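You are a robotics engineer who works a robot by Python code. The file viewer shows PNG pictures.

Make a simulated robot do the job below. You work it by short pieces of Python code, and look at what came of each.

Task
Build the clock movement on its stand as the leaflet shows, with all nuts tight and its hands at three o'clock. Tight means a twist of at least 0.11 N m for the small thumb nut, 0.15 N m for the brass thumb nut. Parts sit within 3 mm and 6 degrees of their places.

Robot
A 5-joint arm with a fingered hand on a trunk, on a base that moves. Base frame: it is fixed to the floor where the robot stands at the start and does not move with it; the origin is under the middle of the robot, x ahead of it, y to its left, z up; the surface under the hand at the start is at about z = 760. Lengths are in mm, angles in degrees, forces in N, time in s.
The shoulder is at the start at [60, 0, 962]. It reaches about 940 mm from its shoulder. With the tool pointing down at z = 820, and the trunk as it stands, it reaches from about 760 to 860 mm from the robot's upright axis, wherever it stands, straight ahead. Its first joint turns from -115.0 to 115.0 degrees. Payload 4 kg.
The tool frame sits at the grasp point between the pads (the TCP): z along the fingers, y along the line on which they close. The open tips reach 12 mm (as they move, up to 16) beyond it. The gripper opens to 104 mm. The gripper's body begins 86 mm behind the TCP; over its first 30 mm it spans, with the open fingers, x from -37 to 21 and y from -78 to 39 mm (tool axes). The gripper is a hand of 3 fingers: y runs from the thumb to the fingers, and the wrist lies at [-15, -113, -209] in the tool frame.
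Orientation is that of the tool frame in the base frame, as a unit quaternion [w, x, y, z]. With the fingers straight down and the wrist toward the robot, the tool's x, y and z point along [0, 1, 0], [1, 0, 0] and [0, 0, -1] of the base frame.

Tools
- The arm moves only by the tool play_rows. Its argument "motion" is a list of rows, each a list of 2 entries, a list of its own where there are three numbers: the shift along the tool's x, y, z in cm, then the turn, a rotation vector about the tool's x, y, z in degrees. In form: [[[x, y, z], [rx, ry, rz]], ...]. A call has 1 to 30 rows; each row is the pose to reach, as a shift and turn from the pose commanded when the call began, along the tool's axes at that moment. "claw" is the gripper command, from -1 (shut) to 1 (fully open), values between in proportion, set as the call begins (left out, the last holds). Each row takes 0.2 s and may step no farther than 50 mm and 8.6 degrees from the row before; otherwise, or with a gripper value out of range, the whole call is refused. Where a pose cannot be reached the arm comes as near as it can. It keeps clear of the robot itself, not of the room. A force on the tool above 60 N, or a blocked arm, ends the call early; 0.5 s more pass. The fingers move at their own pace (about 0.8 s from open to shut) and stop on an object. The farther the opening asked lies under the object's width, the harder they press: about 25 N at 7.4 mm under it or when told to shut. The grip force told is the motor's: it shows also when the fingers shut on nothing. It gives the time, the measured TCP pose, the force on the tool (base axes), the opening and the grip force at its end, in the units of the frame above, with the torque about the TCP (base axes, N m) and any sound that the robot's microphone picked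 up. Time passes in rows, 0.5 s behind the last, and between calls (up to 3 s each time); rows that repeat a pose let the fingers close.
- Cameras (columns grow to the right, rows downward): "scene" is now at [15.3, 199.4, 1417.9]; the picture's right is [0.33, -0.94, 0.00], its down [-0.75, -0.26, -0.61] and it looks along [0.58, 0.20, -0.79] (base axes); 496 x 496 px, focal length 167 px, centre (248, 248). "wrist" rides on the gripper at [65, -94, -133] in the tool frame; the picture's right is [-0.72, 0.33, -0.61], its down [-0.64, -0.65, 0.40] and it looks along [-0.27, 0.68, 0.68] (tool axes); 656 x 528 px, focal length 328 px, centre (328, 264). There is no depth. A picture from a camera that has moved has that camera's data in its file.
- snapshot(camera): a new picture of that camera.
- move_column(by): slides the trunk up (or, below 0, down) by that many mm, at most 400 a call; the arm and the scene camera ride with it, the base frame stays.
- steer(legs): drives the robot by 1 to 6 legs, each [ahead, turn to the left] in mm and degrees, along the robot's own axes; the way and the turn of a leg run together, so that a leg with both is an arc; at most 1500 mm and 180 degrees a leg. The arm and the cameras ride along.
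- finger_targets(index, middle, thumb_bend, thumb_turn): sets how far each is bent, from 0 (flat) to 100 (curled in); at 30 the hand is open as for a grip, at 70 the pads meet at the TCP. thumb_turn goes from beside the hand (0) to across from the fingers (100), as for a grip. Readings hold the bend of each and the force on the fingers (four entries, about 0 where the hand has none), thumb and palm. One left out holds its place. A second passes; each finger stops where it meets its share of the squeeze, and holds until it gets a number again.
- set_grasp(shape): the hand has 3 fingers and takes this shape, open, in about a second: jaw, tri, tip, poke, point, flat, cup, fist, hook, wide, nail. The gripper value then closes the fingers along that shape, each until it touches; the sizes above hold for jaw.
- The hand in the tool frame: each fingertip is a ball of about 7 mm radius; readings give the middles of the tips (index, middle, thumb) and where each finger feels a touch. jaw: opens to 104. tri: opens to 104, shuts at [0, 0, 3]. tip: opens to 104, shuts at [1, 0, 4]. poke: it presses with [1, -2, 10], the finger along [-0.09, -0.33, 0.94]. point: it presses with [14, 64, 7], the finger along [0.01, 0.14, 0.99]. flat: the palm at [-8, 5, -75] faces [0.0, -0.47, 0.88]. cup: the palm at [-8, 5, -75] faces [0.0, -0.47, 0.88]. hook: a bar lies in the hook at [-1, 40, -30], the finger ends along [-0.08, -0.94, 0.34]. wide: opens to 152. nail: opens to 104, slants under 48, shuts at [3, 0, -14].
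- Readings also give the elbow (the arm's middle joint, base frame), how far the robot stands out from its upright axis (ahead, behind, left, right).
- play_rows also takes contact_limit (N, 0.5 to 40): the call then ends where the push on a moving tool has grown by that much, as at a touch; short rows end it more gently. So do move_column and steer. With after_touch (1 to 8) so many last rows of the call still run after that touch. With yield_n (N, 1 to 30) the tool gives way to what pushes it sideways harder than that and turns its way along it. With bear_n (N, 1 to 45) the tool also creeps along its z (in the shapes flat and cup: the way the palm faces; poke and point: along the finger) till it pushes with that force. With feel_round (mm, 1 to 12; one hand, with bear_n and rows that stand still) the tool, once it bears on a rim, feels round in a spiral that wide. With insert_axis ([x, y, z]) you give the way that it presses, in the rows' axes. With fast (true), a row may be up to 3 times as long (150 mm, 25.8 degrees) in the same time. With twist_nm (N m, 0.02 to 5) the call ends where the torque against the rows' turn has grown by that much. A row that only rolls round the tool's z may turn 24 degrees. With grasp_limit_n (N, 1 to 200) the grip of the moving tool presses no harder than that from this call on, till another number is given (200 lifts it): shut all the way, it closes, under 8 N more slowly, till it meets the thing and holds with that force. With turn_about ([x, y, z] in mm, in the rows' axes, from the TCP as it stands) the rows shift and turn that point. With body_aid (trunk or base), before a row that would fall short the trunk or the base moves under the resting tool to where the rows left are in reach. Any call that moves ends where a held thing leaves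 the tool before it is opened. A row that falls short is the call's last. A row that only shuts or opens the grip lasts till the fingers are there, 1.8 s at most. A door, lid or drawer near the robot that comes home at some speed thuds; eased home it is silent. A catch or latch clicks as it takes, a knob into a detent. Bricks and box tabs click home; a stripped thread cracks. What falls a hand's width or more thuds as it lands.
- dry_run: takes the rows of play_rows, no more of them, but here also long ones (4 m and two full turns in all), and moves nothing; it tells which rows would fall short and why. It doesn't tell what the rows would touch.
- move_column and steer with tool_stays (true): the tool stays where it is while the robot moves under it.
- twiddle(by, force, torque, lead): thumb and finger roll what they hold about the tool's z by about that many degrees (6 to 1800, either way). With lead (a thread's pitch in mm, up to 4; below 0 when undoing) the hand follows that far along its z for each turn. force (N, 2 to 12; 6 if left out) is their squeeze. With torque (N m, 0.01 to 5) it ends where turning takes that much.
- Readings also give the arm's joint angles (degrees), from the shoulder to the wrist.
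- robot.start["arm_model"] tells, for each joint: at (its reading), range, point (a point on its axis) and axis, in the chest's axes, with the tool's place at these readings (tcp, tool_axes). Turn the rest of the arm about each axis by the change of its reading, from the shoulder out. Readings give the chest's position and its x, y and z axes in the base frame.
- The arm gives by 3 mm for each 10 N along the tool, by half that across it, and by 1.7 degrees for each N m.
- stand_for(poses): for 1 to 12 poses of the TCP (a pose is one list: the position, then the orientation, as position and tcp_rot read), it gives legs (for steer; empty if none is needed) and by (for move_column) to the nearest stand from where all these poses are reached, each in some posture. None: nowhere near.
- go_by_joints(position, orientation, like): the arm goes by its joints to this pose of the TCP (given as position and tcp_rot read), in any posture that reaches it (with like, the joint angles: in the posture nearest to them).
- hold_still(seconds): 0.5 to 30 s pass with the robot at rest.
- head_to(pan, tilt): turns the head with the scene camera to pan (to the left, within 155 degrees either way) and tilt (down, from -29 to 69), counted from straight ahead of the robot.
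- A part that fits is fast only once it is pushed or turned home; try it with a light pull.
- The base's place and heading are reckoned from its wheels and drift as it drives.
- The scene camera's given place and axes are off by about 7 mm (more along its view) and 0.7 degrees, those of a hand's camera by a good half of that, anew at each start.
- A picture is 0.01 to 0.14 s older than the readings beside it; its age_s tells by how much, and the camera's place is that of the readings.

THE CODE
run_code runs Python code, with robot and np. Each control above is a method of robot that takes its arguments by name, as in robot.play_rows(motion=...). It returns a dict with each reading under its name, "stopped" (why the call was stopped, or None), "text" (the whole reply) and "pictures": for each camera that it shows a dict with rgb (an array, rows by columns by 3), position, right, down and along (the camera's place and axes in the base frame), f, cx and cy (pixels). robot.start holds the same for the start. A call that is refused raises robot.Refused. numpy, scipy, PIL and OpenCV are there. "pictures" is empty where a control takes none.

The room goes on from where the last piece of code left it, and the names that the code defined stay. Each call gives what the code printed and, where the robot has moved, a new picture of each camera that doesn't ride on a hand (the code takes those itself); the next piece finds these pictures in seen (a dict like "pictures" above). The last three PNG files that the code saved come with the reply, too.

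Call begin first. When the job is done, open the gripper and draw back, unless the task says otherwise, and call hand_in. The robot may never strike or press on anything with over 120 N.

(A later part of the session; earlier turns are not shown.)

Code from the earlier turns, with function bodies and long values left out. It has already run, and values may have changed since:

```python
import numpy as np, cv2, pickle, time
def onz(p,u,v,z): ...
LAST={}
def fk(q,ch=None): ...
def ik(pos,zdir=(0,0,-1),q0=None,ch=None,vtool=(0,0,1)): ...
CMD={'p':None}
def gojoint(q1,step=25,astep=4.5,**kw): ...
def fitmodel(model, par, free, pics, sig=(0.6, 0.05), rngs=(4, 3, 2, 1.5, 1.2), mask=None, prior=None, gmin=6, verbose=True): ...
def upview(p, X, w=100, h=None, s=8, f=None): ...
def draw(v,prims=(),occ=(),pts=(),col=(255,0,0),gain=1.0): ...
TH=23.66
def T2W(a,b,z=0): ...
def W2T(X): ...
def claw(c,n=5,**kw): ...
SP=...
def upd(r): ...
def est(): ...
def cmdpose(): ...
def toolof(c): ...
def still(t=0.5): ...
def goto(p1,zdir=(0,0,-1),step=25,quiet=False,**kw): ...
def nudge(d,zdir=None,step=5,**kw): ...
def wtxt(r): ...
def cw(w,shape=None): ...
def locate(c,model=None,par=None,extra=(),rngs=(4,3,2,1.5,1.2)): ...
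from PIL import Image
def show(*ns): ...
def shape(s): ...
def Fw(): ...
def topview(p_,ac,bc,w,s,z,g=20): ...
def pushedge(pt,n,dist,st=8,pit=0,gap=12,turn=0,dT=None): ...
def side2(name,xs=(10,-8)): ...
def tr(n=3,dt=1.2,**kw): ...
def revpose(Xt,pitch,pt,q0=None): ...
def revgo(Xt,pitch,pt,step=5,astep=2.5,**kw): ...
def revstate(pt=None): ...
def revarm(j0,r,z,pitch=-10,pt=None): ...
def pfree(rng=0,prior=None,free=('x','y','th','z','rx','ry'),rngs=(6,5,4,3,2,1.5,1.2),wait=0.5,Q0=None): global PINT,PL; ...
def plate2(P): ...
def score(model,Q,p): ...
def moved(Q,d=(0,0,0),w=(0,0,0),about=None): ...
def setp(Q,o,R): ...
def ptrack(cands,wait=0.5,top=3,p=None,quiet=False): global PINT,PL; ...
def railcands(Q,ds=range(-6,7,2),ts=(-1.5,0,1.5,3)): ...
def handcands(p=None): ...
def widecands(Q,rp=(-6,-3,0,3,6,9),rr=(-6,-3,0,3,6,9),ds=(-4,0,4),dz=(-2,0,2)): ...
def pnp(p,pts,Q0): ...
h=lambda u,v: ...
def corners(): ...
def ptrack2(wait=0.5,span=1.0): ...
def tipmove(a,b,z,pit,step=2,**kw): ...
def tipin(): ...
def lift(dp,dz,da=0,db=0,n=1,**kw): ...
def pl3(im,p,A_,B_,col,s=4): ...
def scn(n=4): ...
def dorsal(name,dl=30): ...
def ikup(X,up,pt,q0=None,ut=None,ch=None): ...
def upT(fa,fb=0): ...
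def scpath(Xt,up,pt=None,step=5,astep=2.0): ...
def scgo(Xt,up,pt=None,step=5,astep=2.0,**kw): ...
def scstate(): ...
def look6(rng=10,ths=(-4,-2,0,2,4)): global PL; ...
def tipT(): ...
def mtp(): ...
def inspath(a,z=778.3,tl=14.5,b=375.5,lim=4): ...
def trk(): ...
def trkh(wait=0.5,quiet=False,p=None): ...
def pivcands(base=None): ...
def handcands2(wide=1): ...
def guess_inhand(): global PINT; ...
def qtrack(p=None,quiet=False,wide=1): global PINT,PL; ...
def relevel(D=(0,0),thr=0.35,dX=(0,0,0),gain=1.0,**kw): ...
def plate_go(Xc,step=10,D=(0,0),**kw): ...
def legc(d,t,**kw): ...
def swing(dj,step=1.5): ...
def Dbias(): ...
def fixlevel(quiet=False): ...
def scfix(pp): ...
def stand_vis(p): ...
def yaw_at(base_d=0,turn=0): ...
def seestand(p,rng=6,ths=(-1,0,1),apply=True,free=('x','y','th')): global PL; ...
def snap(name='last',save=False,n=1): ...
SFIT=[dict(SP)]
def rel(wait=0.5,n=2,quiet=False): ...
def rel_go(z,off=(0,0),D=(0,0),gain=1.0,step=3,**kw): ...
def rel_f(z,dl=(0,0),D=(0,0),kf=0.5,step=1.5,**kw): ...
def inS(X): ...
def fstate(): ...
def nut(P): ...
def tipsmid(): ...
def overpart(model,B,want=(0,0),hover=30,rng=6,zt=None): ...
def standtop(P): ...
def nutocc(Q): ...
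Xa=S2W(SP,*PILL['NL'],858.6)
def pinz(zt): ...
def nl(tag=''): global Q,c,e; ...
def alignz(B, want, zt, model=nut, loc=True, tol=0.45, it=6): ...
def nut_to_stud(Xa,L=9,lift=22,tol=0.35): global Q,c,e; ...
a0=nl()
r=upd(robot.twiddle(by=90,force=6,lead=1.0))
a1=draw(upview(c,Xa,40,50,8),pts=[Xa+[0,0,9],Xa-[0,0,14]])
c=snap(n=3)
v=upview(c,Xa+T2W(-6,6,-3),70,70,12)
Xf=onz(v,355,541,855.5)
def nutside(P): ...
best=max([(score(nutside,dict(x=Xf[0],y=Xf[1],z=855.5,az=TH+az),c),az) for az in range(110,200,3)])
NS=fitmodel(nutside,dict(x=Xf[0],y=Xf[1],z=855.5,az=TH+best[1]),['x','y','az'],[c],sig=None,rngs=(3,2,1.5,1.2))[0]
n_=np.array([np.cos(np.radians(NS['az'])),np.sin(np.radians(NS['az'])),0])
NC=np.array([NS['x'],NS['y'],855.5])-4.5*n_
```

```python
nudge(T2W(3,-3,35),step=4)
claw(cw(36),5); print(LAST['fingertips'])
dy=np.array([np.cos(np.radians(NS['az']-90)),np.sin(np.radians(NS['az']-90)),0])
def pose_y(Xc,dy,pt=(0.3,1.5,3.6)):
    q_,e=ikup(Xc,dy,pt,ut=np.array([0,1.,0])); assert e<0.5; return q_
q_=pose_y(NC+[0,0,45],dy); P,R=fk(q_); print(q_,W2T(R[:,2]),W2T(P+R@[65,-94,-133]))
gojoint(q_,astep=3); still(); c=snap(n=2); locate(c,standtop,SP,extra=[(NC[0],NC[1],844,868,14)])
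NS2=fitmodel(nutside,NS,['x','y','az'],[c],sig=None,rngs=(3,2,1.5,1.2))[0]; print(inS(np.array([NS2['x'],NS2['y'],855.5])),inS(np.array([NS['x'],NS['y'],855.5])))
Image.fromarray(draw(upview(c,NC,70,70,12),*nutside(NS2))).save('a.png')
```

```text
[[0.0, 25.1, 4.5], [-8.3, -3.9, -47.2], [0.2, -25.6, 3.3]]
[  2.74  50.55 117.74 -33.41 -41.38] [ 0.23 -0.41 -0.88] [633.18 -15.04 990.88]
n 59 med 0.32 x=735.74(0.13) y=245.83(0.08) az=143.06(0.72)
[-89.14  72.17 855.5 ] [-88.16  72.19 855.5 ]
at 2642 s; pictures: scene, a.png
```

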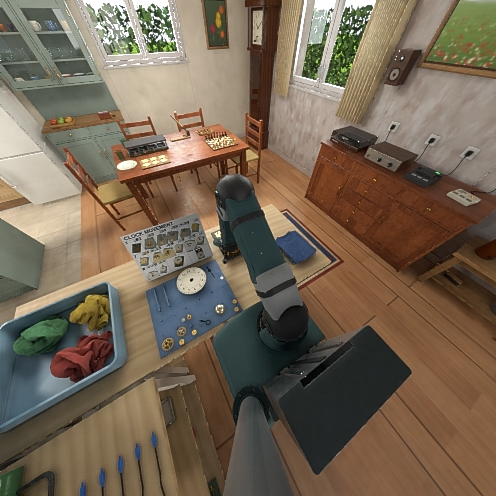

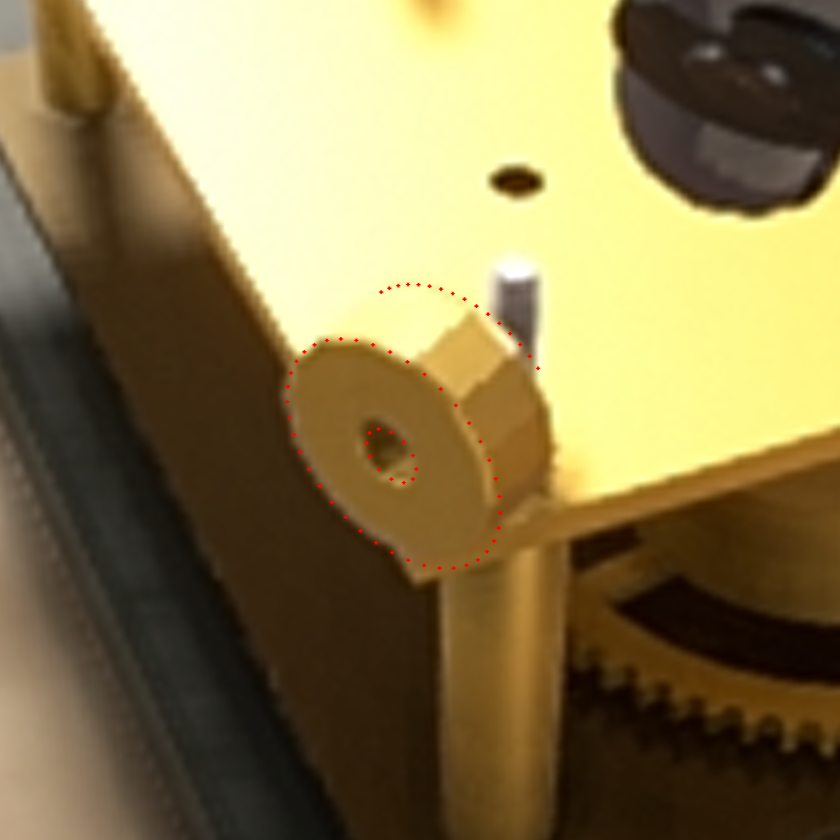

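```python
for n in ['pose_y','gojoint','nutside','snap','upview','claw','closelift','goto','nudge','play']:
    try:
        print('-----',n); show(n)
    except Exception as ex: print(n,ex)
print(NC,NS2,dy)
print(LAST['text'])
```

```text
----- pose_y
## pose_y (Xc, dy, pt=(0.3, 1.5, 3.6)) q_=ikup(Xc,dy,pt,ut=np.array([]+(0, 1.0, 0)))#0; e=#1; if (e<0.5) ->L86; LOAD_ASSERTION_ERROR ; RAISE_VARARGS ; L86:; return q_ 

----- gojoint
## gojoint (q1, step=25, astep=4.5, **kw) q0=jq(); q1=np.array(q1,float); N=40; L118:; i=each(range((N+1))); app fk((q0+(((q1-q0)*i)/N))); ->L118; L172:; []; i=i; P=?; dm=(max({?; L12:; i=each(.0); YIELD_VALUE ; np.linalg.norm((P[(i+1)][0]-P[i][0])); ->L12; L124:; ?; return None; RERAISE }<range(N)>)*N); am=(max({?; L12:; i=each(.0); YIELD_VALUE ; np.degrees(Rot.from_matrix((P[(i+1)][1]@P[i][1].T)).magnitude()); ->L12; L190:; ?; return None; RERAISE }<range(N)>)*N); n=int(max(1,np.ceil((dm/step)),np.ceil((am/astep)))); L492:; i=each(range(1,(n+1))); app fk((q0+(((q1-q0)*i)/n))); ->L492; L546:; []; i=runposes; return ?(*(i),**{}+kw); ?; i=?; RERAISE ; ?; i=?; RERAISE  

----- nutside
## nutside (P) o=np.array([P['x'],P['y'],P['z']]); n=np.array([np.cos(np.radians(P['az'])),np.sin(np.radians(P['az'])),0]); R=np.c_[(np.cross([]+(0, 0, 1),n),[]+(0, 0, 1),n)]; pr=[('circ',o,11.1,40,R),('circ',o,2.6,12,R)]; t=np.radians(np.linspace(40,140,9)); L496:; a=each(t); app ((o-(9*n))+(11.1*((np.cos(a)*R[(:,0)])+(np.sin(a)*R[(:,1)])))); ->L496; L654:; []; pts=a; a=?; L696:; i=each(range(8)); app ('seg',pts[i],pts[(i+1)],2); ->L696; L732:; []; i=pr; pr=(?+=i); return (pr,[]); ?; a=?; RERAISE ; ?; i=?; RERAISE  

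----- snap
## snap (name='last', save=False, n=1) p=_snap0(name,save,n); ifnot USEMASK[0] ->L100; p['mask']=HMASK.copy(); L100:; return p 

----- upview
## upview (p, X, w=100, h=None, s=8, f=None) if h ->L22; h; L22:; h=w; X=np.array(X,float); a=(X-p['position']); D=np.linalg.norm(a); a=(a/=D); ri=np.cross(a,[]+(0, 0, 1.0)); ifnot (np.linalg.norm(ri)<0.05) ->L342; ri=np.array([]+(0, -1.0, 0)); ri=(ri-=(a*(ri@a))); L342:; ri=(ri/=np.linalg.norm(ri)); dn=np.cross(a,ri); v=dict(position=p['position'],right=ri,down=dn,along=a,f=(D*s),cx=(int((w*s))/2),cy=(int((h*s))/2)); v['rgb']=planeview(p,X,ri,dn,w,h,s); return v 

----- claw
## claw (c, n=5, **kw) return play(*(([cmdpose()]*n)),**{'claw',c}+kw) 

----- closelift
## closelift (Q, force=5, lift=14, model=None, free=('x', 'y', 'z', 'rx', 'ry')) if model ->L30; model; L30:; model=wheel; still(); sethold(model,dict(Q,rx=0,ry=0),snap()); r=claw(-1,10,grasp_limit_n=force); print(wtxt(r)); r=nudge([0,0,lift],step=3); r=still(1.5); print(wtxt(r)); c=snap(n=2); heldfit(c,free,rngs=(6, 5, 4, 3, 2, 1.5)); Q=heldfit(c,free,verbose=True); print(HELD['o'],HELD['R'][(:,2)]); return (Q,c) 

----- goto
## goto (p1, zdir=(0, 0, -1), step=25, quiet=False, **kw) r=runposes(*(line(p1,zdir,step)),**{}+kw); if quiet ->L82; brief(r); L82:; return r 

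----- nudge
## nudge (d, zdir=None, step=5, **kw) p=cmdpose()#0; R=#1; NOT_NONE zdir ->L116; <R[(:,2)]>->L118; L116:; L118:; return goto(*((p+np.array(d,float)),zdir),**dict(('step', 'quiet'):step,True)+kw) 

----- play
## play (poses, **kw) b=cmdpose(); L40:; p=each(poses)#0; R=#1; app rowto(p,R,b); ->L40; L78:; []; rows=p; p=R; R=?; r=upd(robot.play_rows(*(),**{'motion',rows}+kw)); if r['stopped'] ->L244; if any({?; L12:; k=each(.0); YIELD_VALUE ; (k in kw); ->L12; L34:; ?; return None; RERAISE }<('bear_n', 'yield_n', 'feel_round')>) ->L244; ifnot ('short' in r['text']) ->L264; L244:; CMD['p']=None; ->L374; L264:; CMD['p']=np.array(poses[-1][0],float); CMD['R']=poses[-1][1]; L374:; LOG.append(r['text']); return r; ?; R=?; p=?; RERAISE  

[740.22 243.53 855.5 ] {'x': np.float64(735.7427027881397), 'y': np.float64(245.83194130424945), 'z': 855.5, 'az': np.float64(143.06444610148554)} [0.6 0.8 0. ]
clock: 2641.7
position: [775.4, 384.2, 903.4]
tcp_rot: [0.228, 0.298, 0.924, -0.074]
ft_force: [-0.4, -0.2, -0.8]
mean force: [-0.31, -0.19, -0.32]
moment: [-0.01, 0.01, 0.03]
grip_width: 37.6
grip_force: 0.1
shape: tip
bend: [56.0, 93.0, 56.0, 100.0]
finger forces: [0.0, 0.0, 0.0, 0.0, 0.1, 0.0]
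fingertips: [[0.0, 25.1, 4.5], [-8.3, -3.9, -47.2], [0.2, -25.6, 3.3]]
joint angles: [2.7, 50.6, 0.0, 117.7, 0.0, -33.4, -41.2]
elbow: [538.1, 299.8, 1433.9]
trunk travel left (down, up): [-761.0, 229.0]
robot x, y, heading: [220.7, 165.5, 25.6]
stands out: [634.0, 286.0, 326.0, 326.0]
chest position: [221.3, 165.5, 1248.6]
chest axes: [[0.905, 0.4254, -0.0001], [-0.4254, 0.905, -0.0001], [0.0, 0.0001, 1.0]]
head pan, tilt: [-30.0, 55.0]
at 2642 s; pictures: none, as the robot has not moved
```

```python
c=snap(n=2)
from PIL import Image
v=upview(c,NC,60,45,14)
Image.fromarray(v['rgb']).save('/tmp/a.png') if isinstance(v['rgb'],np.ndarray) else v['rgb'].save('/tmp/a.png')
Image.fromarray(c['rgb']).save('/tmp/b.png')
for n in ['draw','ikup','nl','fitmodel']:
    print('-----',n); show(n)
print(est(),cmdpose())
```

```text
----- draw
## draw (v, prims=(), occ=(), pts=(), col=(255, 0, 0), gain=1.0) im=np.clip((v['rgb'].astype(np.float32)*gain),0,255).astype(np.uint8).copy(); ifnot len(prims) ->L562; P=samples(prims,v['position'])#0; T=#1; I=#2; P=P[~occluded(P,v['position'],occ)]; L328:; u=each(proj(v,P)); if (abs(u).max()<5000) ->L396; ->L328; L396:; cv2.circle(im,(int(((u[0]-0.5)*16)),int(((u[1]-0.5)*16))),20,col,-1,cv2.LINE_AA,4); ->L328; L558:; ?; L562:; L566:; X=each(pts); u=proj(v,X); cv2.drawMarker(im,(int(u[0]),int(u[1])),(0, 255, 0),cv2.MARKER_CROSS,12,1); ->L566; L730:; ?; return im 

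----- ikup
## ikup (X, up, pt, q0=None, ut=None, ch=None) NOT_NONE ut ->L30; <UT>->L32; L30:; L32:; ut=ut; pt=np.array(pt,float); NOT_NONE q0 ->L112; <jq()>->L162; L112:; L162:; q0=np.array(q0,float); f={P=fk(q,ch)#0; R=#1; return np.r_[(((P+(R@pt))-X),(300*((R@ut)-up)))]}; s=least_squares(f,np.clip(q0,(LO+0.01),(HI-0.01)),bounds=(LO,HI)); return (s.x,np.linalg.norm(s.fun)) 

----- nl
## nl (tag='') c=look_held(*(Xa,[]+(0, 0, -9)),**{}+KW)#0; Q=#1; e=#2; print('   ',tag,'F',Fw().round(1),'tcp',W2T((toolof(c)[0]-Xa)).round(1),LAST['fingertips'][0],LAST['fingertips'][2]); return draw(upview(c,Xa,40,50,8),pts=[(Xa+[]+(0, 0, 9)),(Xa-[]+(0, 0, 14))]) 

----- fitmodel
## fitmodel (model, par, free, pics, sig=(0.6, 0.05), rngs=(4, 3, 2, 1.5, 1.2), mask=None, prior=None, gmin=6, verbose=True) par=dict(par); n=len(pics); nf=len(free); L130:; k=each(free); app par[k]; ->L130; L150:; []; k=np.r_; ifnot sig ->L212; <(6*n)>->L214; L212:; L214:; x=?[(k,np.zeros(0))].astype(float); x0=x.copy(); get={pp=dict(par); pp.update(zip(free,x[:nf])); pr=model(pp)#0; oc=#1; L142:; i=each(enumerate(pics))#0; p=#1; ifnot sig ->L224; <pert(p,x[(nf+(6*i)):((nf+(6*i))+6)])>->L226; L224:; L226:; app p; ->L142; L232:; []; p=oc; i=p; return (?,pp,pr,i); ?; p=?; i=?; RERAISE }; L324:; p=each(pics); prep(p); ->L324; L356:; ?; L364:; rng=each(rngs); pp=get(x)#0; pr=#1; oc=#2; cs=#3; data=[]; L406:; c=each(cs); P=samples(pr,c['position'])#0; T=#1; I=#2; uv=proj(c,P); t=(proj(c,(P+(0.1*T)))-uv); t=(t/=(np.linalg.norm(t,axis=1,keepdims=True)+1e-12)); nr=np.c_[(-t[(:,1)],t[(:,0)])]; ok=((((((uv[(:,0)]>4)&(uv[(:,0)]<651))&(uv[(:,1)]>4))&(uv[(:,1)]<523))&(((P-c['position'])@c['along'])>20))&~occluded(P,c['position'],oc)); m=c.get('mask',mask); _IF_NONE m ->L1094; ok=(ok&=(m[(np.clip(uv[(:,1)].astype(int),0,527),np.clip(uv[(:,0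)].astype(int),0,655))]>0)); L1094:; e=findedges(c,np.where(ok[(:,None)],uv,100.0),nr,rng,gmin)#0; k=#1; ok=(ok&=k); data.append((ok,e[ok],nr[ok],I[ok])); ->L406; L1260:; ?; res={pp=get(x)#0; pr=#1; oc=#2; cs=#3; L98:; c=each(zip(cs,data))#0; ok=#1#0; e=#1; nr=#2; I=#3; app ((proj(c,samples(pr,c['position'])[0][ok])-e)*nr).sum(1); ->L98; L222:; []; I=np.concatenate; nr=e; e=ok; ok=c; c=I; return ?(nr); ?; I=?; nr=?; e=?; ok=?; c=?; RERAISE }; L1322:; k=each(free); if prior ->L1350; prior; L1350:; app (1/{}.get(k,20.0)); ->L1322; L1392:; []; k=np.r_; ifnot sig ->L1530; <np.tile((1/np.r_[(([sig[0]]*3),([sig[1]]*3))]),n)>->L1532; L1530:; L1532:; pw=?[(k,[])]; r=res(x); L1636:; j=each(range(len(x))); app ((res((x+(0.001*np.eye(len(x))[j])))-r)/0.001); ->L1636; L1748:; []; j=np.array; J=?(j).T; dx=np.zeros(len(x)); L1868:; it=each(range(8)); ifnot it ->L1916; <(rng*0.25)>->L1918; L1916:; L1918:; w=((1/(1+(((r+(J@dx))/rng)**2)))/0.25); A=(((J.T*w)@J)+np.diag((pw**2))); dx=np.linalg.solve(A,((-(J.T*w)@r)-((pw**2)*(x-x0)))); ->L1868; L2154:; ?; x=(x+dx); ->L364; L2174:; ?; pp=get(x)#0; pr=#1; oc=#2; cs=#3; r=res(x); sd=np.sqrt(np.diag(np.linalg.inv(A))); ifnot verbose ->L2636; print('n',len(r),('med %.2f'%np.median(abs(r))),' '.join({?; L12:; k=each(.0)#0; s_=#1; YIELD_VALUE ; ('%s=%.2f(%.2f)'%(k,pp[k],s_)); ->L12; L52:; ?; return None; RERAISE }<zip(free,sd)>)); ifnot sig ->L2636; ifnot (verbose>1) ->L2636; print(x[nf:].reshape(-1,6)); L2636:; fitmodel.data=data; fitmodel.sd=dict(zip(free,sd)); fitmodel.med=np.median(abs(r)); return (pp,cs); ?; k=?; RERAISE ; ?; k=?; RERAISE ; ?; j=?; RERAISE  

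(array([738.11, 243.66, 903.75]), array([[-0.7 ,  0.6 ,  0.37],
       [ 0.53,  0.8 , -0.28],
       [-0.47,  0.  , -0.88]])) (array([738.19, 243.19, 903.82]), array([[-0.71,  0.6 ,  0.37],
       [ 0.53,  0.8 , -0.28],
       [-0.47,  0.  , -0.88]]))
at 2642 s; pictures: a.png, b.png
```

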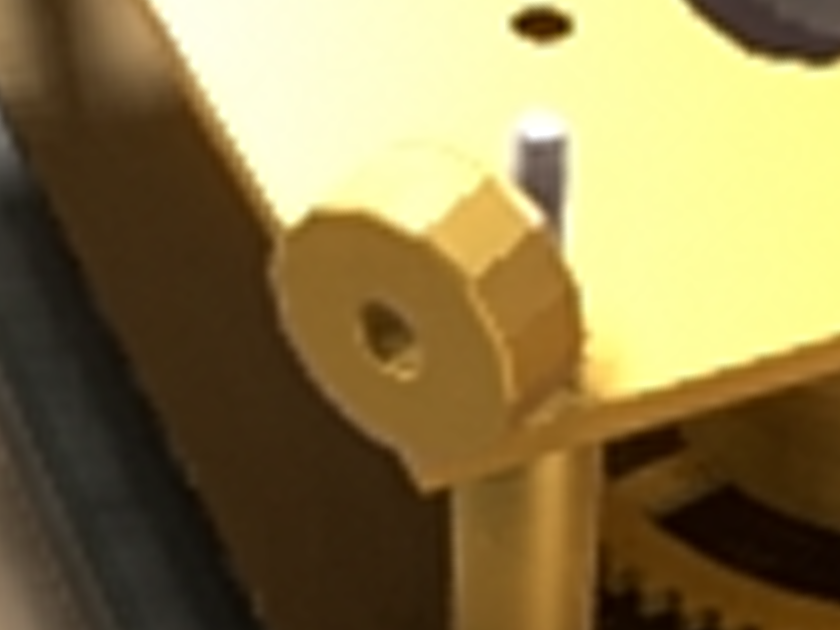

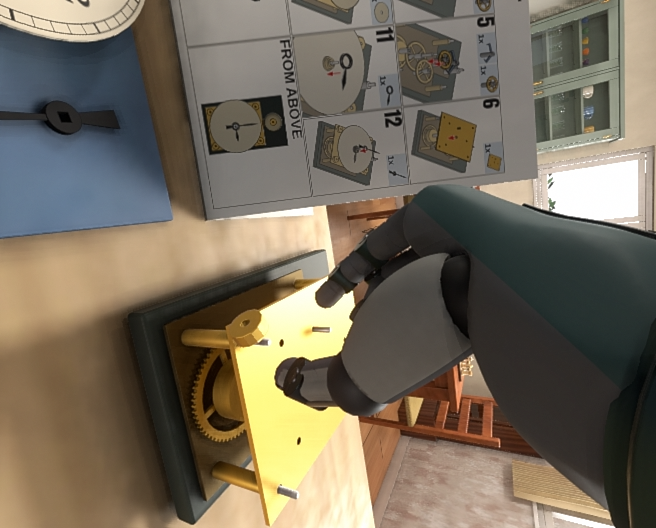

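```python
def sv(im,name): Image.fromarray(np.ascontiguousarray(im)).save('/tmp/%s.png'%name)
P,cs=fitmodel(nutside,NS2,('x','y','az'),[c],sig=None,rngs=(4,3,2,1.5))
print(P)
nn=np.array([np.cos(np.radians(P['az'])),np.sin(np.radians(P['az'])),0])
NC2=np.array([P['x'],P['y'],P['z']])-4.5*nn
print(NC2,NC)
q=pose_y(NC2+[0,0,18],dy); print(q)
r=gojoint(q,step=6,contact_limit=3); print(r['stopped'],wtxt(r))
still(0.6)
c=snap(n=2)
P2,cs=fitmodel(nutside,P,('x','y','az'),[c],sig=None,rngs=(6,4,3,2,1.5))
print(P2)
tp,tR=toolof(c)[:2]
tips=[tp+tR@np.array(t) for t in (LAST['fingertips'][0],LAST['fingertips'][2])]
print(tips,(tips[0]+tips[1])/2)
v=upview(c,NC2+[0,0,8],80,60,10)
sv(draw(v,*nutside(P2),pts=tips),'a')
```

```text
n 56 med 0.28 x=737.03(0.13) y=245.21(0.08) az=143.19(0.70)
{'x': np.float64(737.0289840293068), 'y': np.float64(245.2099565266487), 'z': 855.5, 'az': np.float64(143.19374279883132)}
[740.63 242.51 855.5 ] [740.22 243.53 855.5 ]
[  2.86  55.06 115.59 -35.84 -41.54]
None ['ft_force: [0.2, -0.2, 0.0]', 'moment: [0.0, -0.01, 0.02]', 'grip_width: 37.6', 'grip_force: 0.1', 'shape: tip', 'bend: [56.0, 93.0, 56.0, 100.0]', 'finger forces: [0.1, 0.0, 0.0, 0.0, 0.0, 0.0]', 'fingertips: [[0.0, 25.1, 4.5], [-8.3, -3.9, -47.2], [0.2, -25.6, 3.3]]']
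n 61 med 0.24 x=736.86(0.12) y=244.90(0.07) az=143.00(0.63)
{'x': np.float64(736.8612828854806), 'y': np.float64(244.90119855218651), 'z': 855.5, 'az': np.float64(143.00200556858124)}
[array([754.43, 261.58, 872.47]), array([723.15, 221.67, 873.4 ])] [738.79 241.62 872.94]
at 2644 s; pictures: scene, a.png
```

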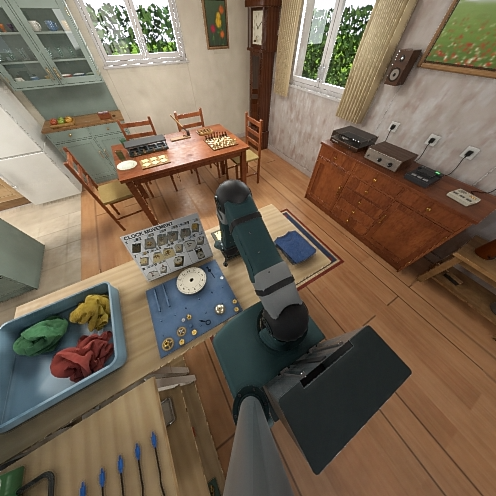

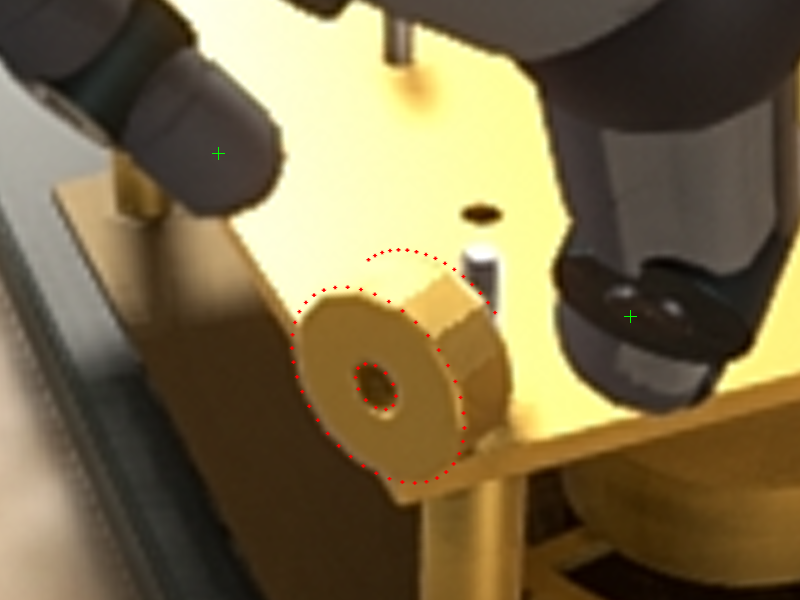

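```python
nn=np.array([np.cos(np.radians(P2['az'])),np.sin(np.radians(P2['az'])),0])
NC2=np.array([P2['x'],P2['y'],P2['z']])-4.5*nn
q=pose_y(NC2-0.7*nn+[0,0,1.0],dy); print(q)
r=gojoint(q,step=3,contact_limit=2.5); print(r['stopped'],wtxt(r))
still(0.6)
c=snap(n=2)
P3,cs=fitmodel(nutside,P2,('x','y','az'),[c],sig=None,rngs=(6,4,3,2,1.5))
tp,tR=toolof(c)[:2]
tips=[tp+tR@np.array(t) for t in (LAST['fingertips'][0],LAST['fingertips'][2])]
m=(tips[0]+tips[1])/2
NC3=np.array([P3['x'],P3['y'],P3['z']])-4.5*nn
print(tips,m, 'along n',(m-NC3)@nn,'along rim',(m-NC3)@dy,'z',m[2]-NC3[2])
v=upview(c,NC2+[0,0,3],80,60,10)
sv(draw(v,*nutside(P3),pts=tips),'a')
```

```text
[  2.93  57.91 114.03 -37.17 -41.64]
None ['ft_force: [0.3, -1.0, -0.2]', 'moment: [0.02, -0.01, -0.03]', 'grip_width: 37.6', 'grip_force: 0.0', 'shape: tip', 'bend: [56.0, 93.0, 56.0, 100.0]', 'finger forces: [0.0, 0.0, 0.1, 0.0, 0.1, 0.0]', 'fingertips: [[0.0, 25.1, 4.5], [-8.3, -3.9, -47.2], [0.2, -25.6, 3.3]]']
n 54 med 0.30 x=736.30(0.14) y=244.76(0.07) az=142.06(0.65)
[array([755.55, 260.33, 855.48]), array([724.25, 220.45, 856.51])] [739.9  240.39 856.  ] along n -1.0109150393708866 along rim -1.3201610984312104 z 0.49548661081939827
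at 2646 s; pictures: scene, a.png
```

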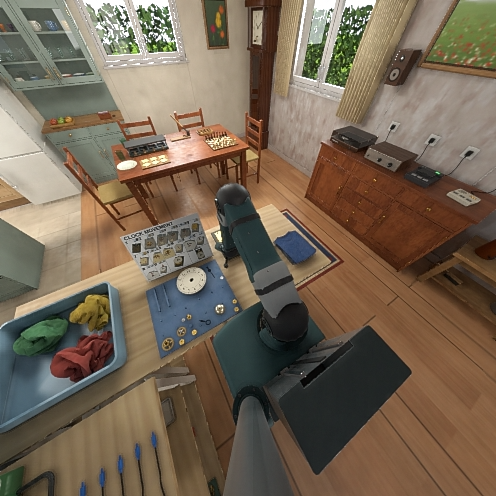

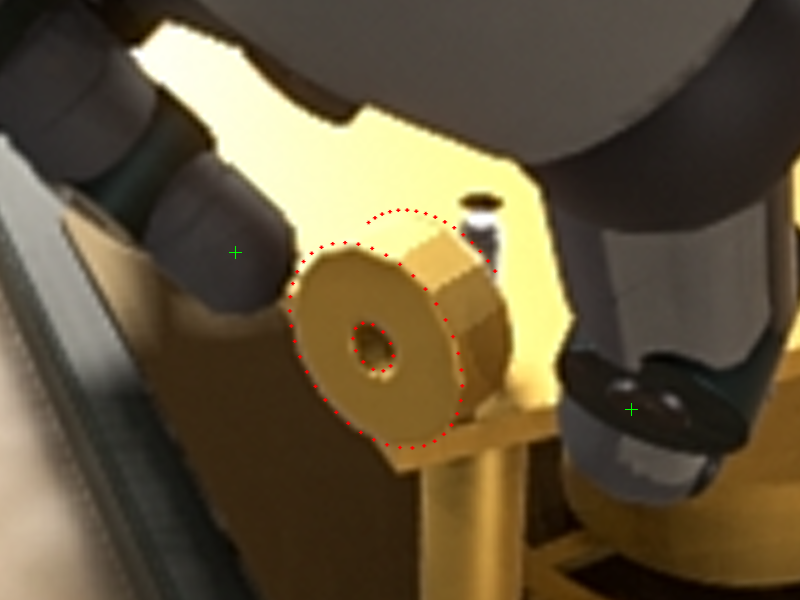

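```python
r=claw(-1,10,grasp_limit_n=5); print(r['stopped'],wtxt(r))
r=still(0.8); print(wtxt(r),Fw())
c=snap(n=2)
P4,cs=fitmodel(nutside,P3,('x','y','az'),[c],sig=None,rngs=(6,4,3,2,1.5))
tp,tR=toolof(c)[:2]
tips=[tp+tR@np.array(t) for t in (LAST['fingertips'][0],LAST['fingertips'][2])]
m=(tips[0]+tips[1])/2
NC4=np.array([P4['x'],P4['y'],P4['z']])-4.5*nn
print(tips,m, 'along n',(m-NC4)@nn,'along rim',(m-NC4)@dy,'z',m[2]-NC4[2])
v=upview(c,NC2+[0,0,3],80,60,10)
sv(draw(v,*nutside(P4),pts=tips),'a')
```

```text
None ['ft_force: [0.0, -0.4, 1.5]', 'mean force: [-0.1, 0.02, 0.6]', 'moment: [0.02, -0.01, -0.02]', 'grip_width: 17.5', 'grip_force: 4.9', 'shape: tip', 'bend: [63.0, 99.0, 62.0, 100.0]', 'finger forces: [4.2, 0.0, 0.0, 0.0, 4.3, 0.0]', 'fingertips: [[0.6, 14.1, 3.9], [-7.7, -3.6, -56.8], [0.1, -15.5, 2.3]]', 'touch: [[1.7, 10.3, 4.7], -, [1.5, -11.3, 3.5]]']
['ft_force: [0.0, 0.2, 1.3]', 'mean force: [-0.02, -0.02, 1.17]', 'moment: [0.02, -0.01, -0.02]', 'grip_width: 17.8', 'grip_force: 5.5', 'shape: tip', 'bend: [63.0, 99.0, 62.0, 100.0]', 'finger forces: [4.2, 0.0, 0.1, 0.0, 4.3, 0.0]', 'fingertips: [[0.6, 14.1, 3.9], [-7.7, -3.6, -56.8], [1.1, -16.0, 2.9]]', 'touch: [[1.2, 9.9, 5.2], -, [0.8, -10.8, 3.8]]'] [-0.03 -0.01  1.17]
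n 30 med 0.34 x=734.26(0.20) y=243.25(0.12) az=141.23(1.17)
[array([748.5 , 252.21, 856.36]), array([729.55, 228.81, 857.02])] [739.03 240.51 856.69] along n -0.9524938962760463 along rim 0.6759476554277215 z 1.1913793992646333
at 2650 s; pictures: scene, a.png
```

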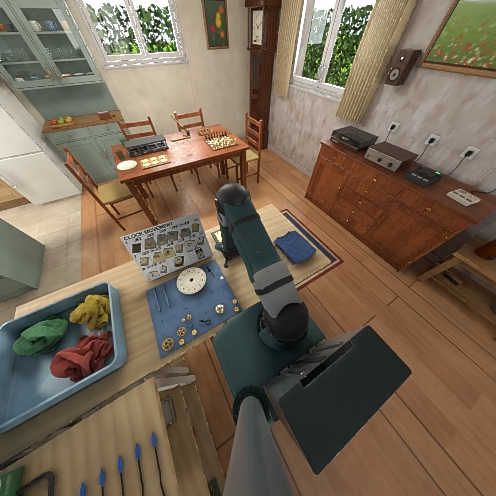

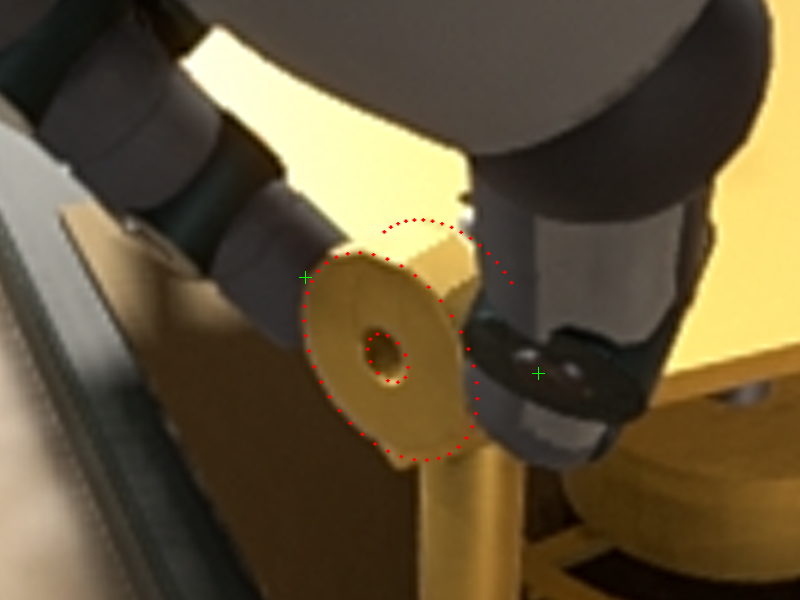

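```python
q=pose_y(NC2-0.7*nn+[0,0,8.0],dy)
r=gojoint(q,step=3); print(r['stopped'],wtxt(r))
r=claw(-1,4,grasp_limit_n=8)
q=pose_y(NC2-0.7*nn+[0,0,55.0],dy)
r=gojoint(q,step=8); print(r['stopped'],wtxt(r))
still(0.6)
c=snap(n=2)
tp,tR=toolof(c)[:2]
v=upview(c,tp,80,60,10)
sv(draw(v),'a'); sv(c['rgb'],'b')
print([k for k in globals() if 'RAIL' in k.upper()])
```

```text
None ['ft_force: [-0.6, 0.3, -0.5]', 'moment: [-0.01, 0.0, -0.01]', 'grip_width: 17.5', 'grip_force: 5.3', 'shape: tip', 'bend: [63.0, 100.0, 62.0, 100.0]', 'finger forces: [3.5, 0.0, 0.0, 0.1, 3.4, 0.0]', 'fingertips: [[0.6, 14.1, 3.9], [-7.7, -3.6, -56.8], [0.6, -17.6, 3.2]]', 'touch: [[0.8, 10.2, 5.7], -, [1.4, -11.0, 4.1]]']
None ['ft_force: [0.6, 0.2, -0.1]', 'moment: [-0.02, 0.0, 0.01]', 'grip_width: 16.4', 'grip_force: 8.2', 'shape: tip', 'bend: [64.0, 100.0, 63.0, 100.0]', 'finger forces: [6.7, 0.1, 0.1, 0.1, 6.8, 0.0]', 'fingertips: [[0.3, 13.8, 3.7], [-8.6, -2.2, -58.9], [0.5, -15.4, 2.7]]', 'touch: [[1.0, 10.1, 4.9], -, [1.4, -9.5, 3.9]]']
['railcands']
at 2655 s; pictures: scene, a.png, b.png
```

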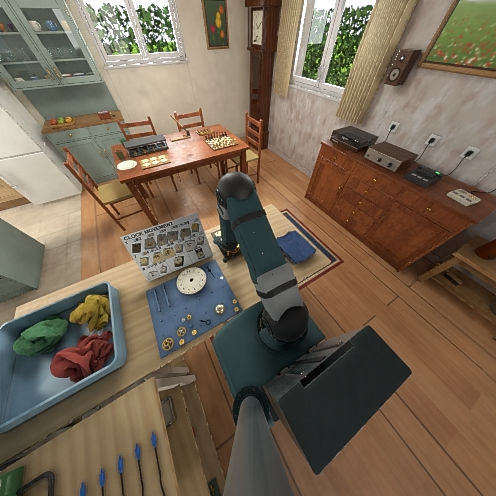

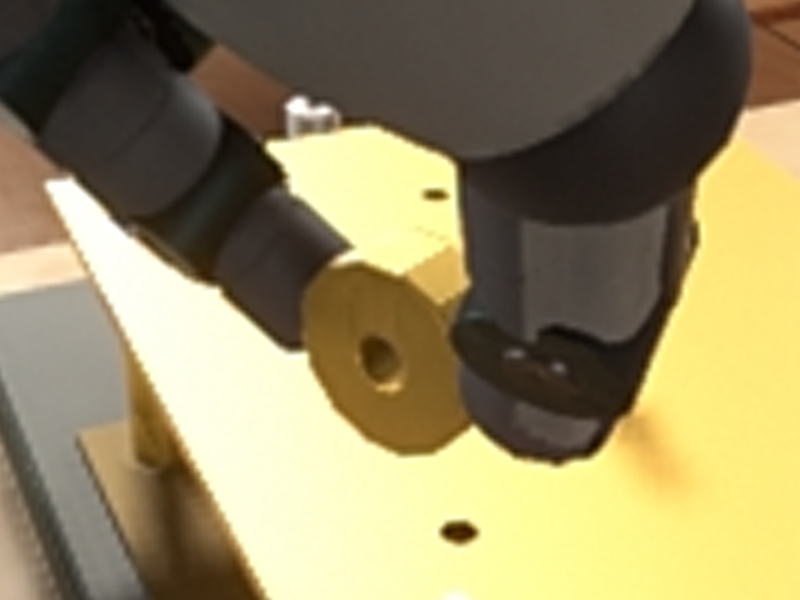

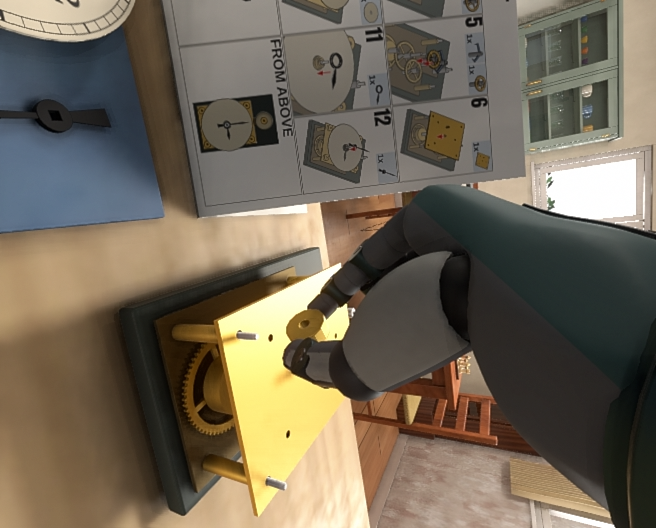

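```python
show('railcands')
X=T2W(700,-40,915)
q=ik(X,(0,0,-1))
print(q)
show('ik')
```

```text
## railcands (Q, ds=range(-6, 7, 2), ts=(-1.5, 0, 1.5, 3)) piv=T2W(790,365,782.8); L42:; d=each(ds); L52:; t=each(ts); app moved(moved(Q,T2W(d,0,0)),w=T2W(0,t,0),about=piv); ->L52; L148:; []; ->L42; L156:; d; t=t; d=?; return ?; ?; t=?; d=?; RERAISE  

(array([  2.36,  43.28, 128.61, -28.9 ,  -0.  ]), np.float64(0.012158183828706131))
## ik (pos, zdir=(0, 0, -1), q0=None, ch=None, vtool=(0, 0, 1)) zdir=np.array(zdir,float); zdir=(zdir/=np.linalg.norm(zdir)); vt=np.array(vtool,float); vt=(vt/=np.linalg.norm(vt)); NOT_NONE q0 ->L306; <jq()>->L356; L306:; L356:; q0=np.clip(np.array(q0,float),(LO+0.01),(HI-0.01)); f={p=fk(q,ch)#0; R=#1; return np.r_[((p-pos),(300*((R@vt)-zdir)))]}; s=least_squares(f,q0,bounds=(LO,HI)); return (s.x,np.linalg.norm(s.fun))
at 2655 s; pictures: none, as the robot has not moved
```

```python
r=gojoint(q[0],step=25); print(r['stopped'])
r=goto(T2W(640,330,880),step=30); print(LAST['touch'] if 'touch' in LAST else '')
still(0.6)
c=snap(n=2)
sv(c['rgb'],'b')
show('topview')
```

```text
None
t2660 T [639.3 327.1 879.4] yaw 40.9 z [-0.003, -0.005, -1.0] F [-0.3, 0.1, -0.1] M [0.02, -0.02, -0.01] w 16.4 gf 7.9 stop None {'touch': [[1.6, 9.1, 4.9], None, [0.8, -10.2, 3.8]]}
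[[1.6, 9.1, 4.9], None, [0.8, -10.2, 3.8]]
## topview (p_, ac, bc, w, s, z, g=20) im=planeview(p_,T2W(ac,bc,z),T2W(0,-1,0),T2W(-1,0,0),w,w,s).copy(); L152:; a=each(range(0,1200,g)); v=int((((ac-a)+(w/2))*s)); ifnot (0<=v) ->L238; if (v<(w*s)) ->L236; ->L152; L236:; ->L244; L238:; ?; ->L152; L244:; cv2.putText(im,str(a),(2,(v+4)),0,0.4,(255, 255, 0)); L350:; b=each(range(-700,700,g)); cv2.circle(im,(int((((bc-b)+(w/2))*s)),v),1,(255, 255, 0),-1); ->L350; L454:; ?; ->L152; L462:; ?; L498:; b=each(range(-700,700,(2*g))); u=int((((bc-b)+(w/2))*s)); ifnot (0<=u) ->L584; if (u<(w*s)) ->L582; ->L498; L582:; ->L590; L584:; ?; ->L498; L590:; cv2.putText(im,str(b),((u-12),12),0,0.4,(255, 255, 0)); ->L498; L674:; ?; return im
at 2661 s; pictures: scene, b.png
```

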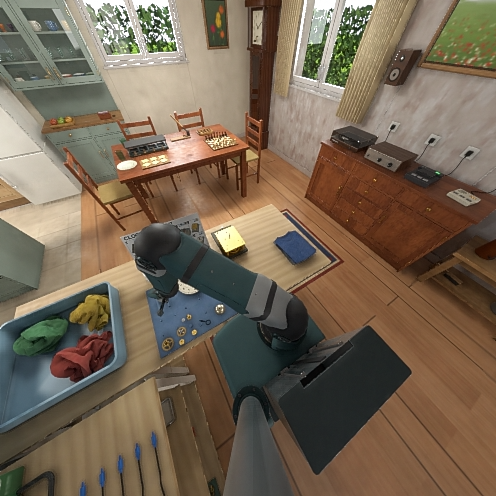

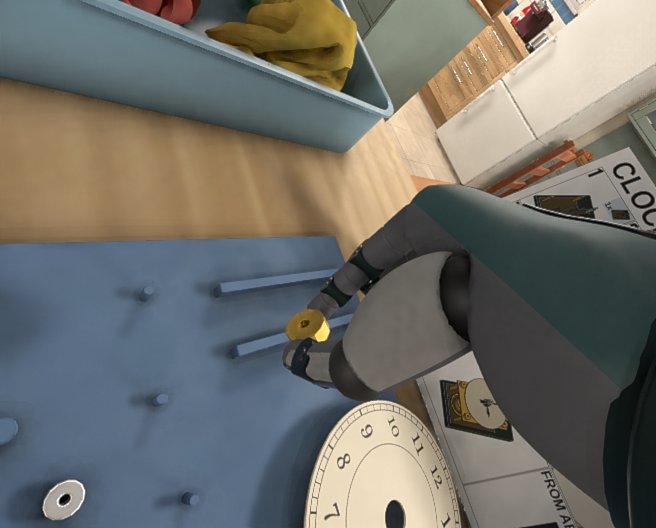

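```python
sv(topview(c,650,330,200,4.5,779),'a')
sv(draw(upview(c,T2W(650,350,775),130,90,7),gain=1.4),'b')
```

```text
at 2661 s; pictures: a.png, b.png
```

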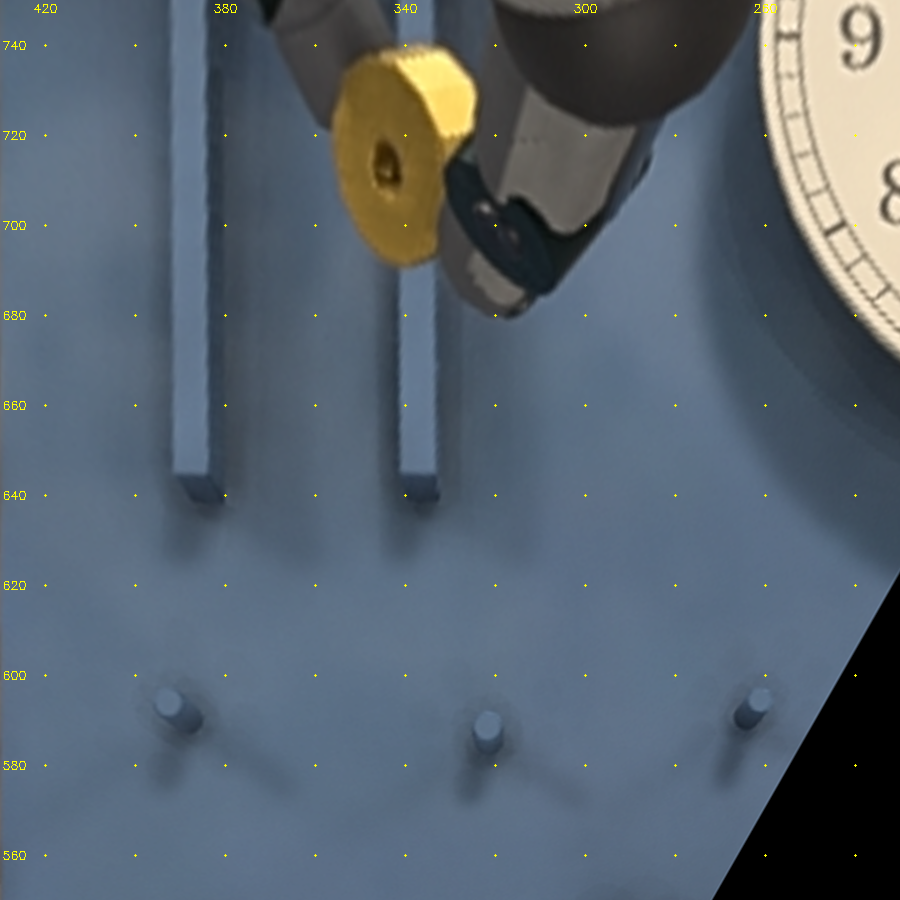

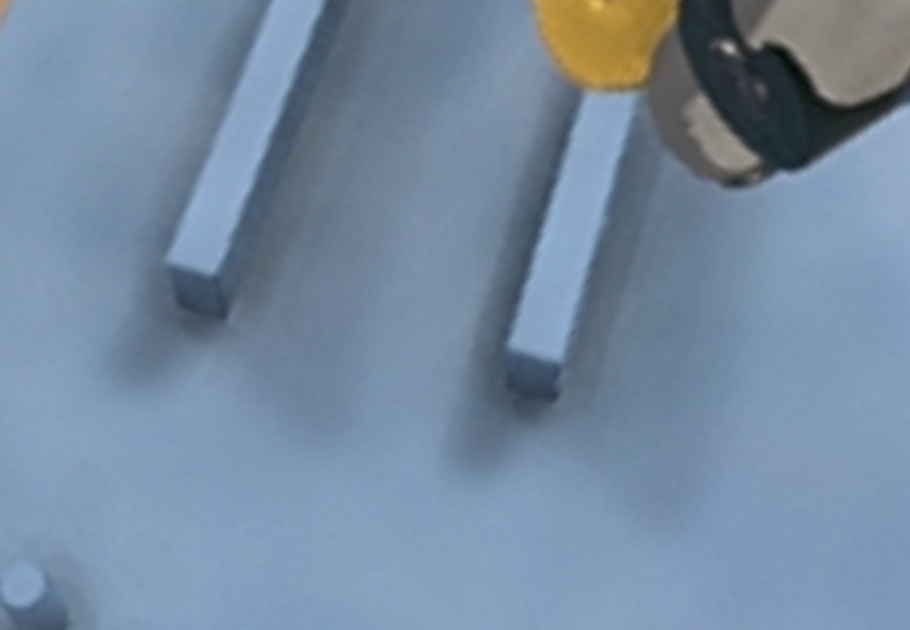

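```python
r=goto(T2W(560,300,870),step=30)
still(0.6)
c=snap(n=2)
sv(c['rgb'],'b')
sv(topview(c,540,320,200,4.5,779),'a')
```

```text
t2662 T [559.2 298.7 870.8] yaw 44.6 z [0.002, 0.002, -1.0] F [0.0, 0.5, -0.4] M [0.02, 0.01, -0.04] w 16.4 gf 8.0 stop None {'touch': [[1.0, 9.6, 4.1], None, [1.1, -10.5, 3.3]]}
at 2662 s; pictures: scene, b.png, a.png
```

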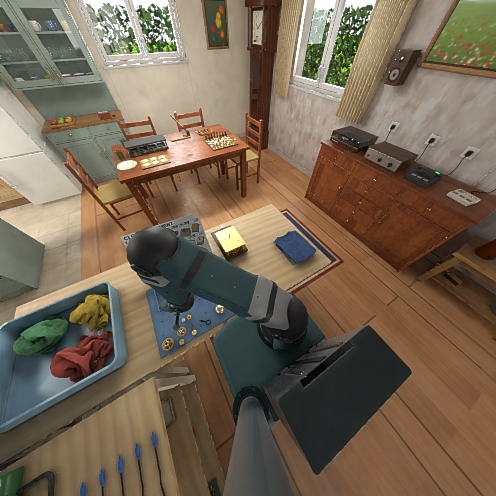

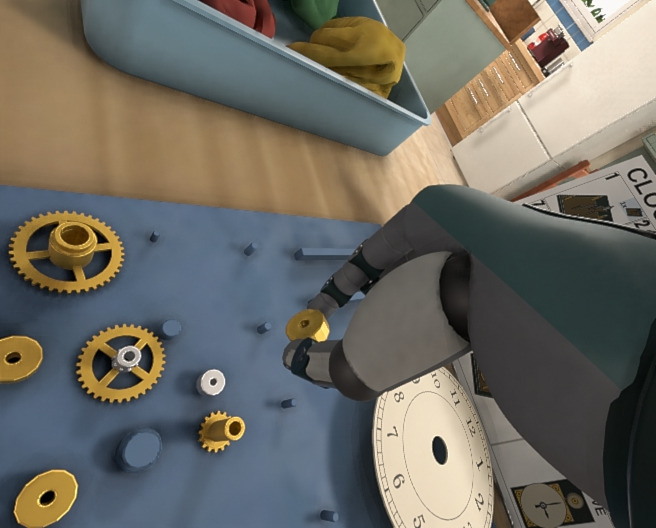

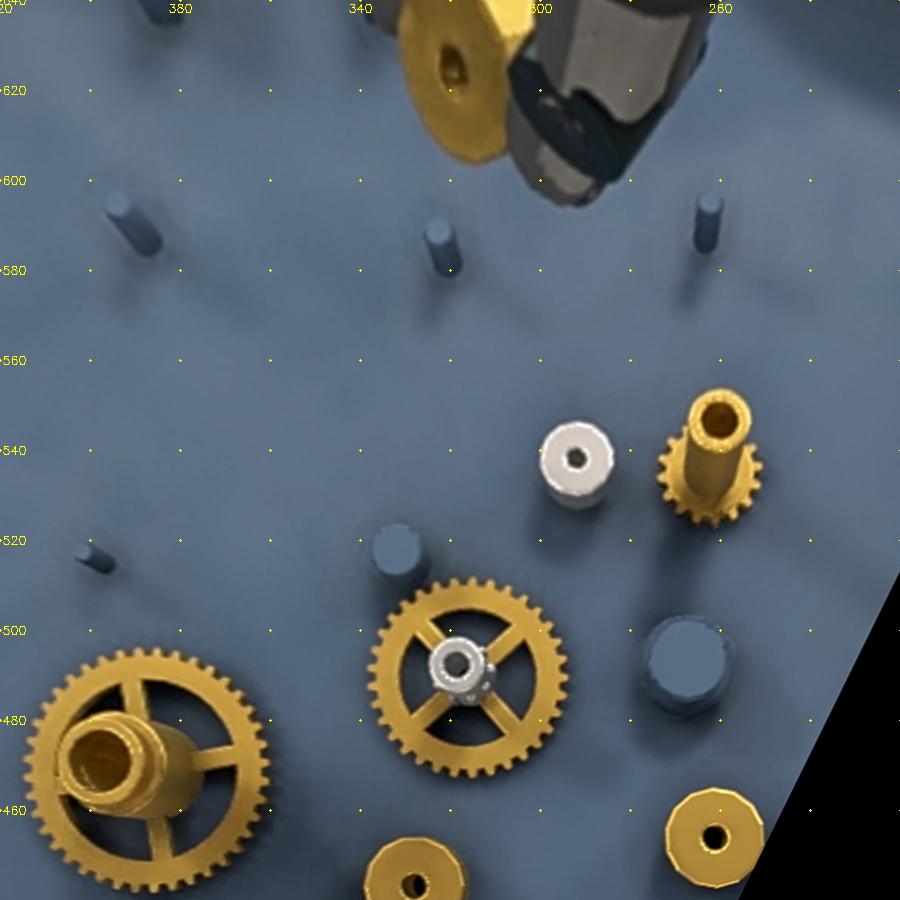

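```python
c1=c
r=goto(T2W(492,267,825),step=25)
still(0.6)
c2=snap(n=2)
def stump(P):
    o=np.array([P['x'],P['y'],P['z']])
    return [('circ',o,P['r'],30,np.eye(3))],[]
X=T2W(492.5,267.5,779)
ST=dict(x=X[0],y=X[1],z=779.,r=8.6)
v1=upview(c1,X,50,50,9); v2=upview(c2,X,50,50,9)
sv(np.hstack([draw(v1,*stump(ST),gain=1.6),draw(v2,*stump(ST),gain=1.6)]),'a'); sv(c2['rgb'],'b')
```

```text
t2664 T [493.3 264.7 824.2] yaw 47.8 z [0.001, -0.001, -1.0] F [-0.6, -0.8, 0.7] M [0.0, -0.01, 0.01] w 14.6 gf 8.0 stop None {'touch': [[1.3, 8.9, 5.7], None, [0.3, -11.1, 4.0]]}
at 2664 s; pictures: scene, a.png, b.png
```

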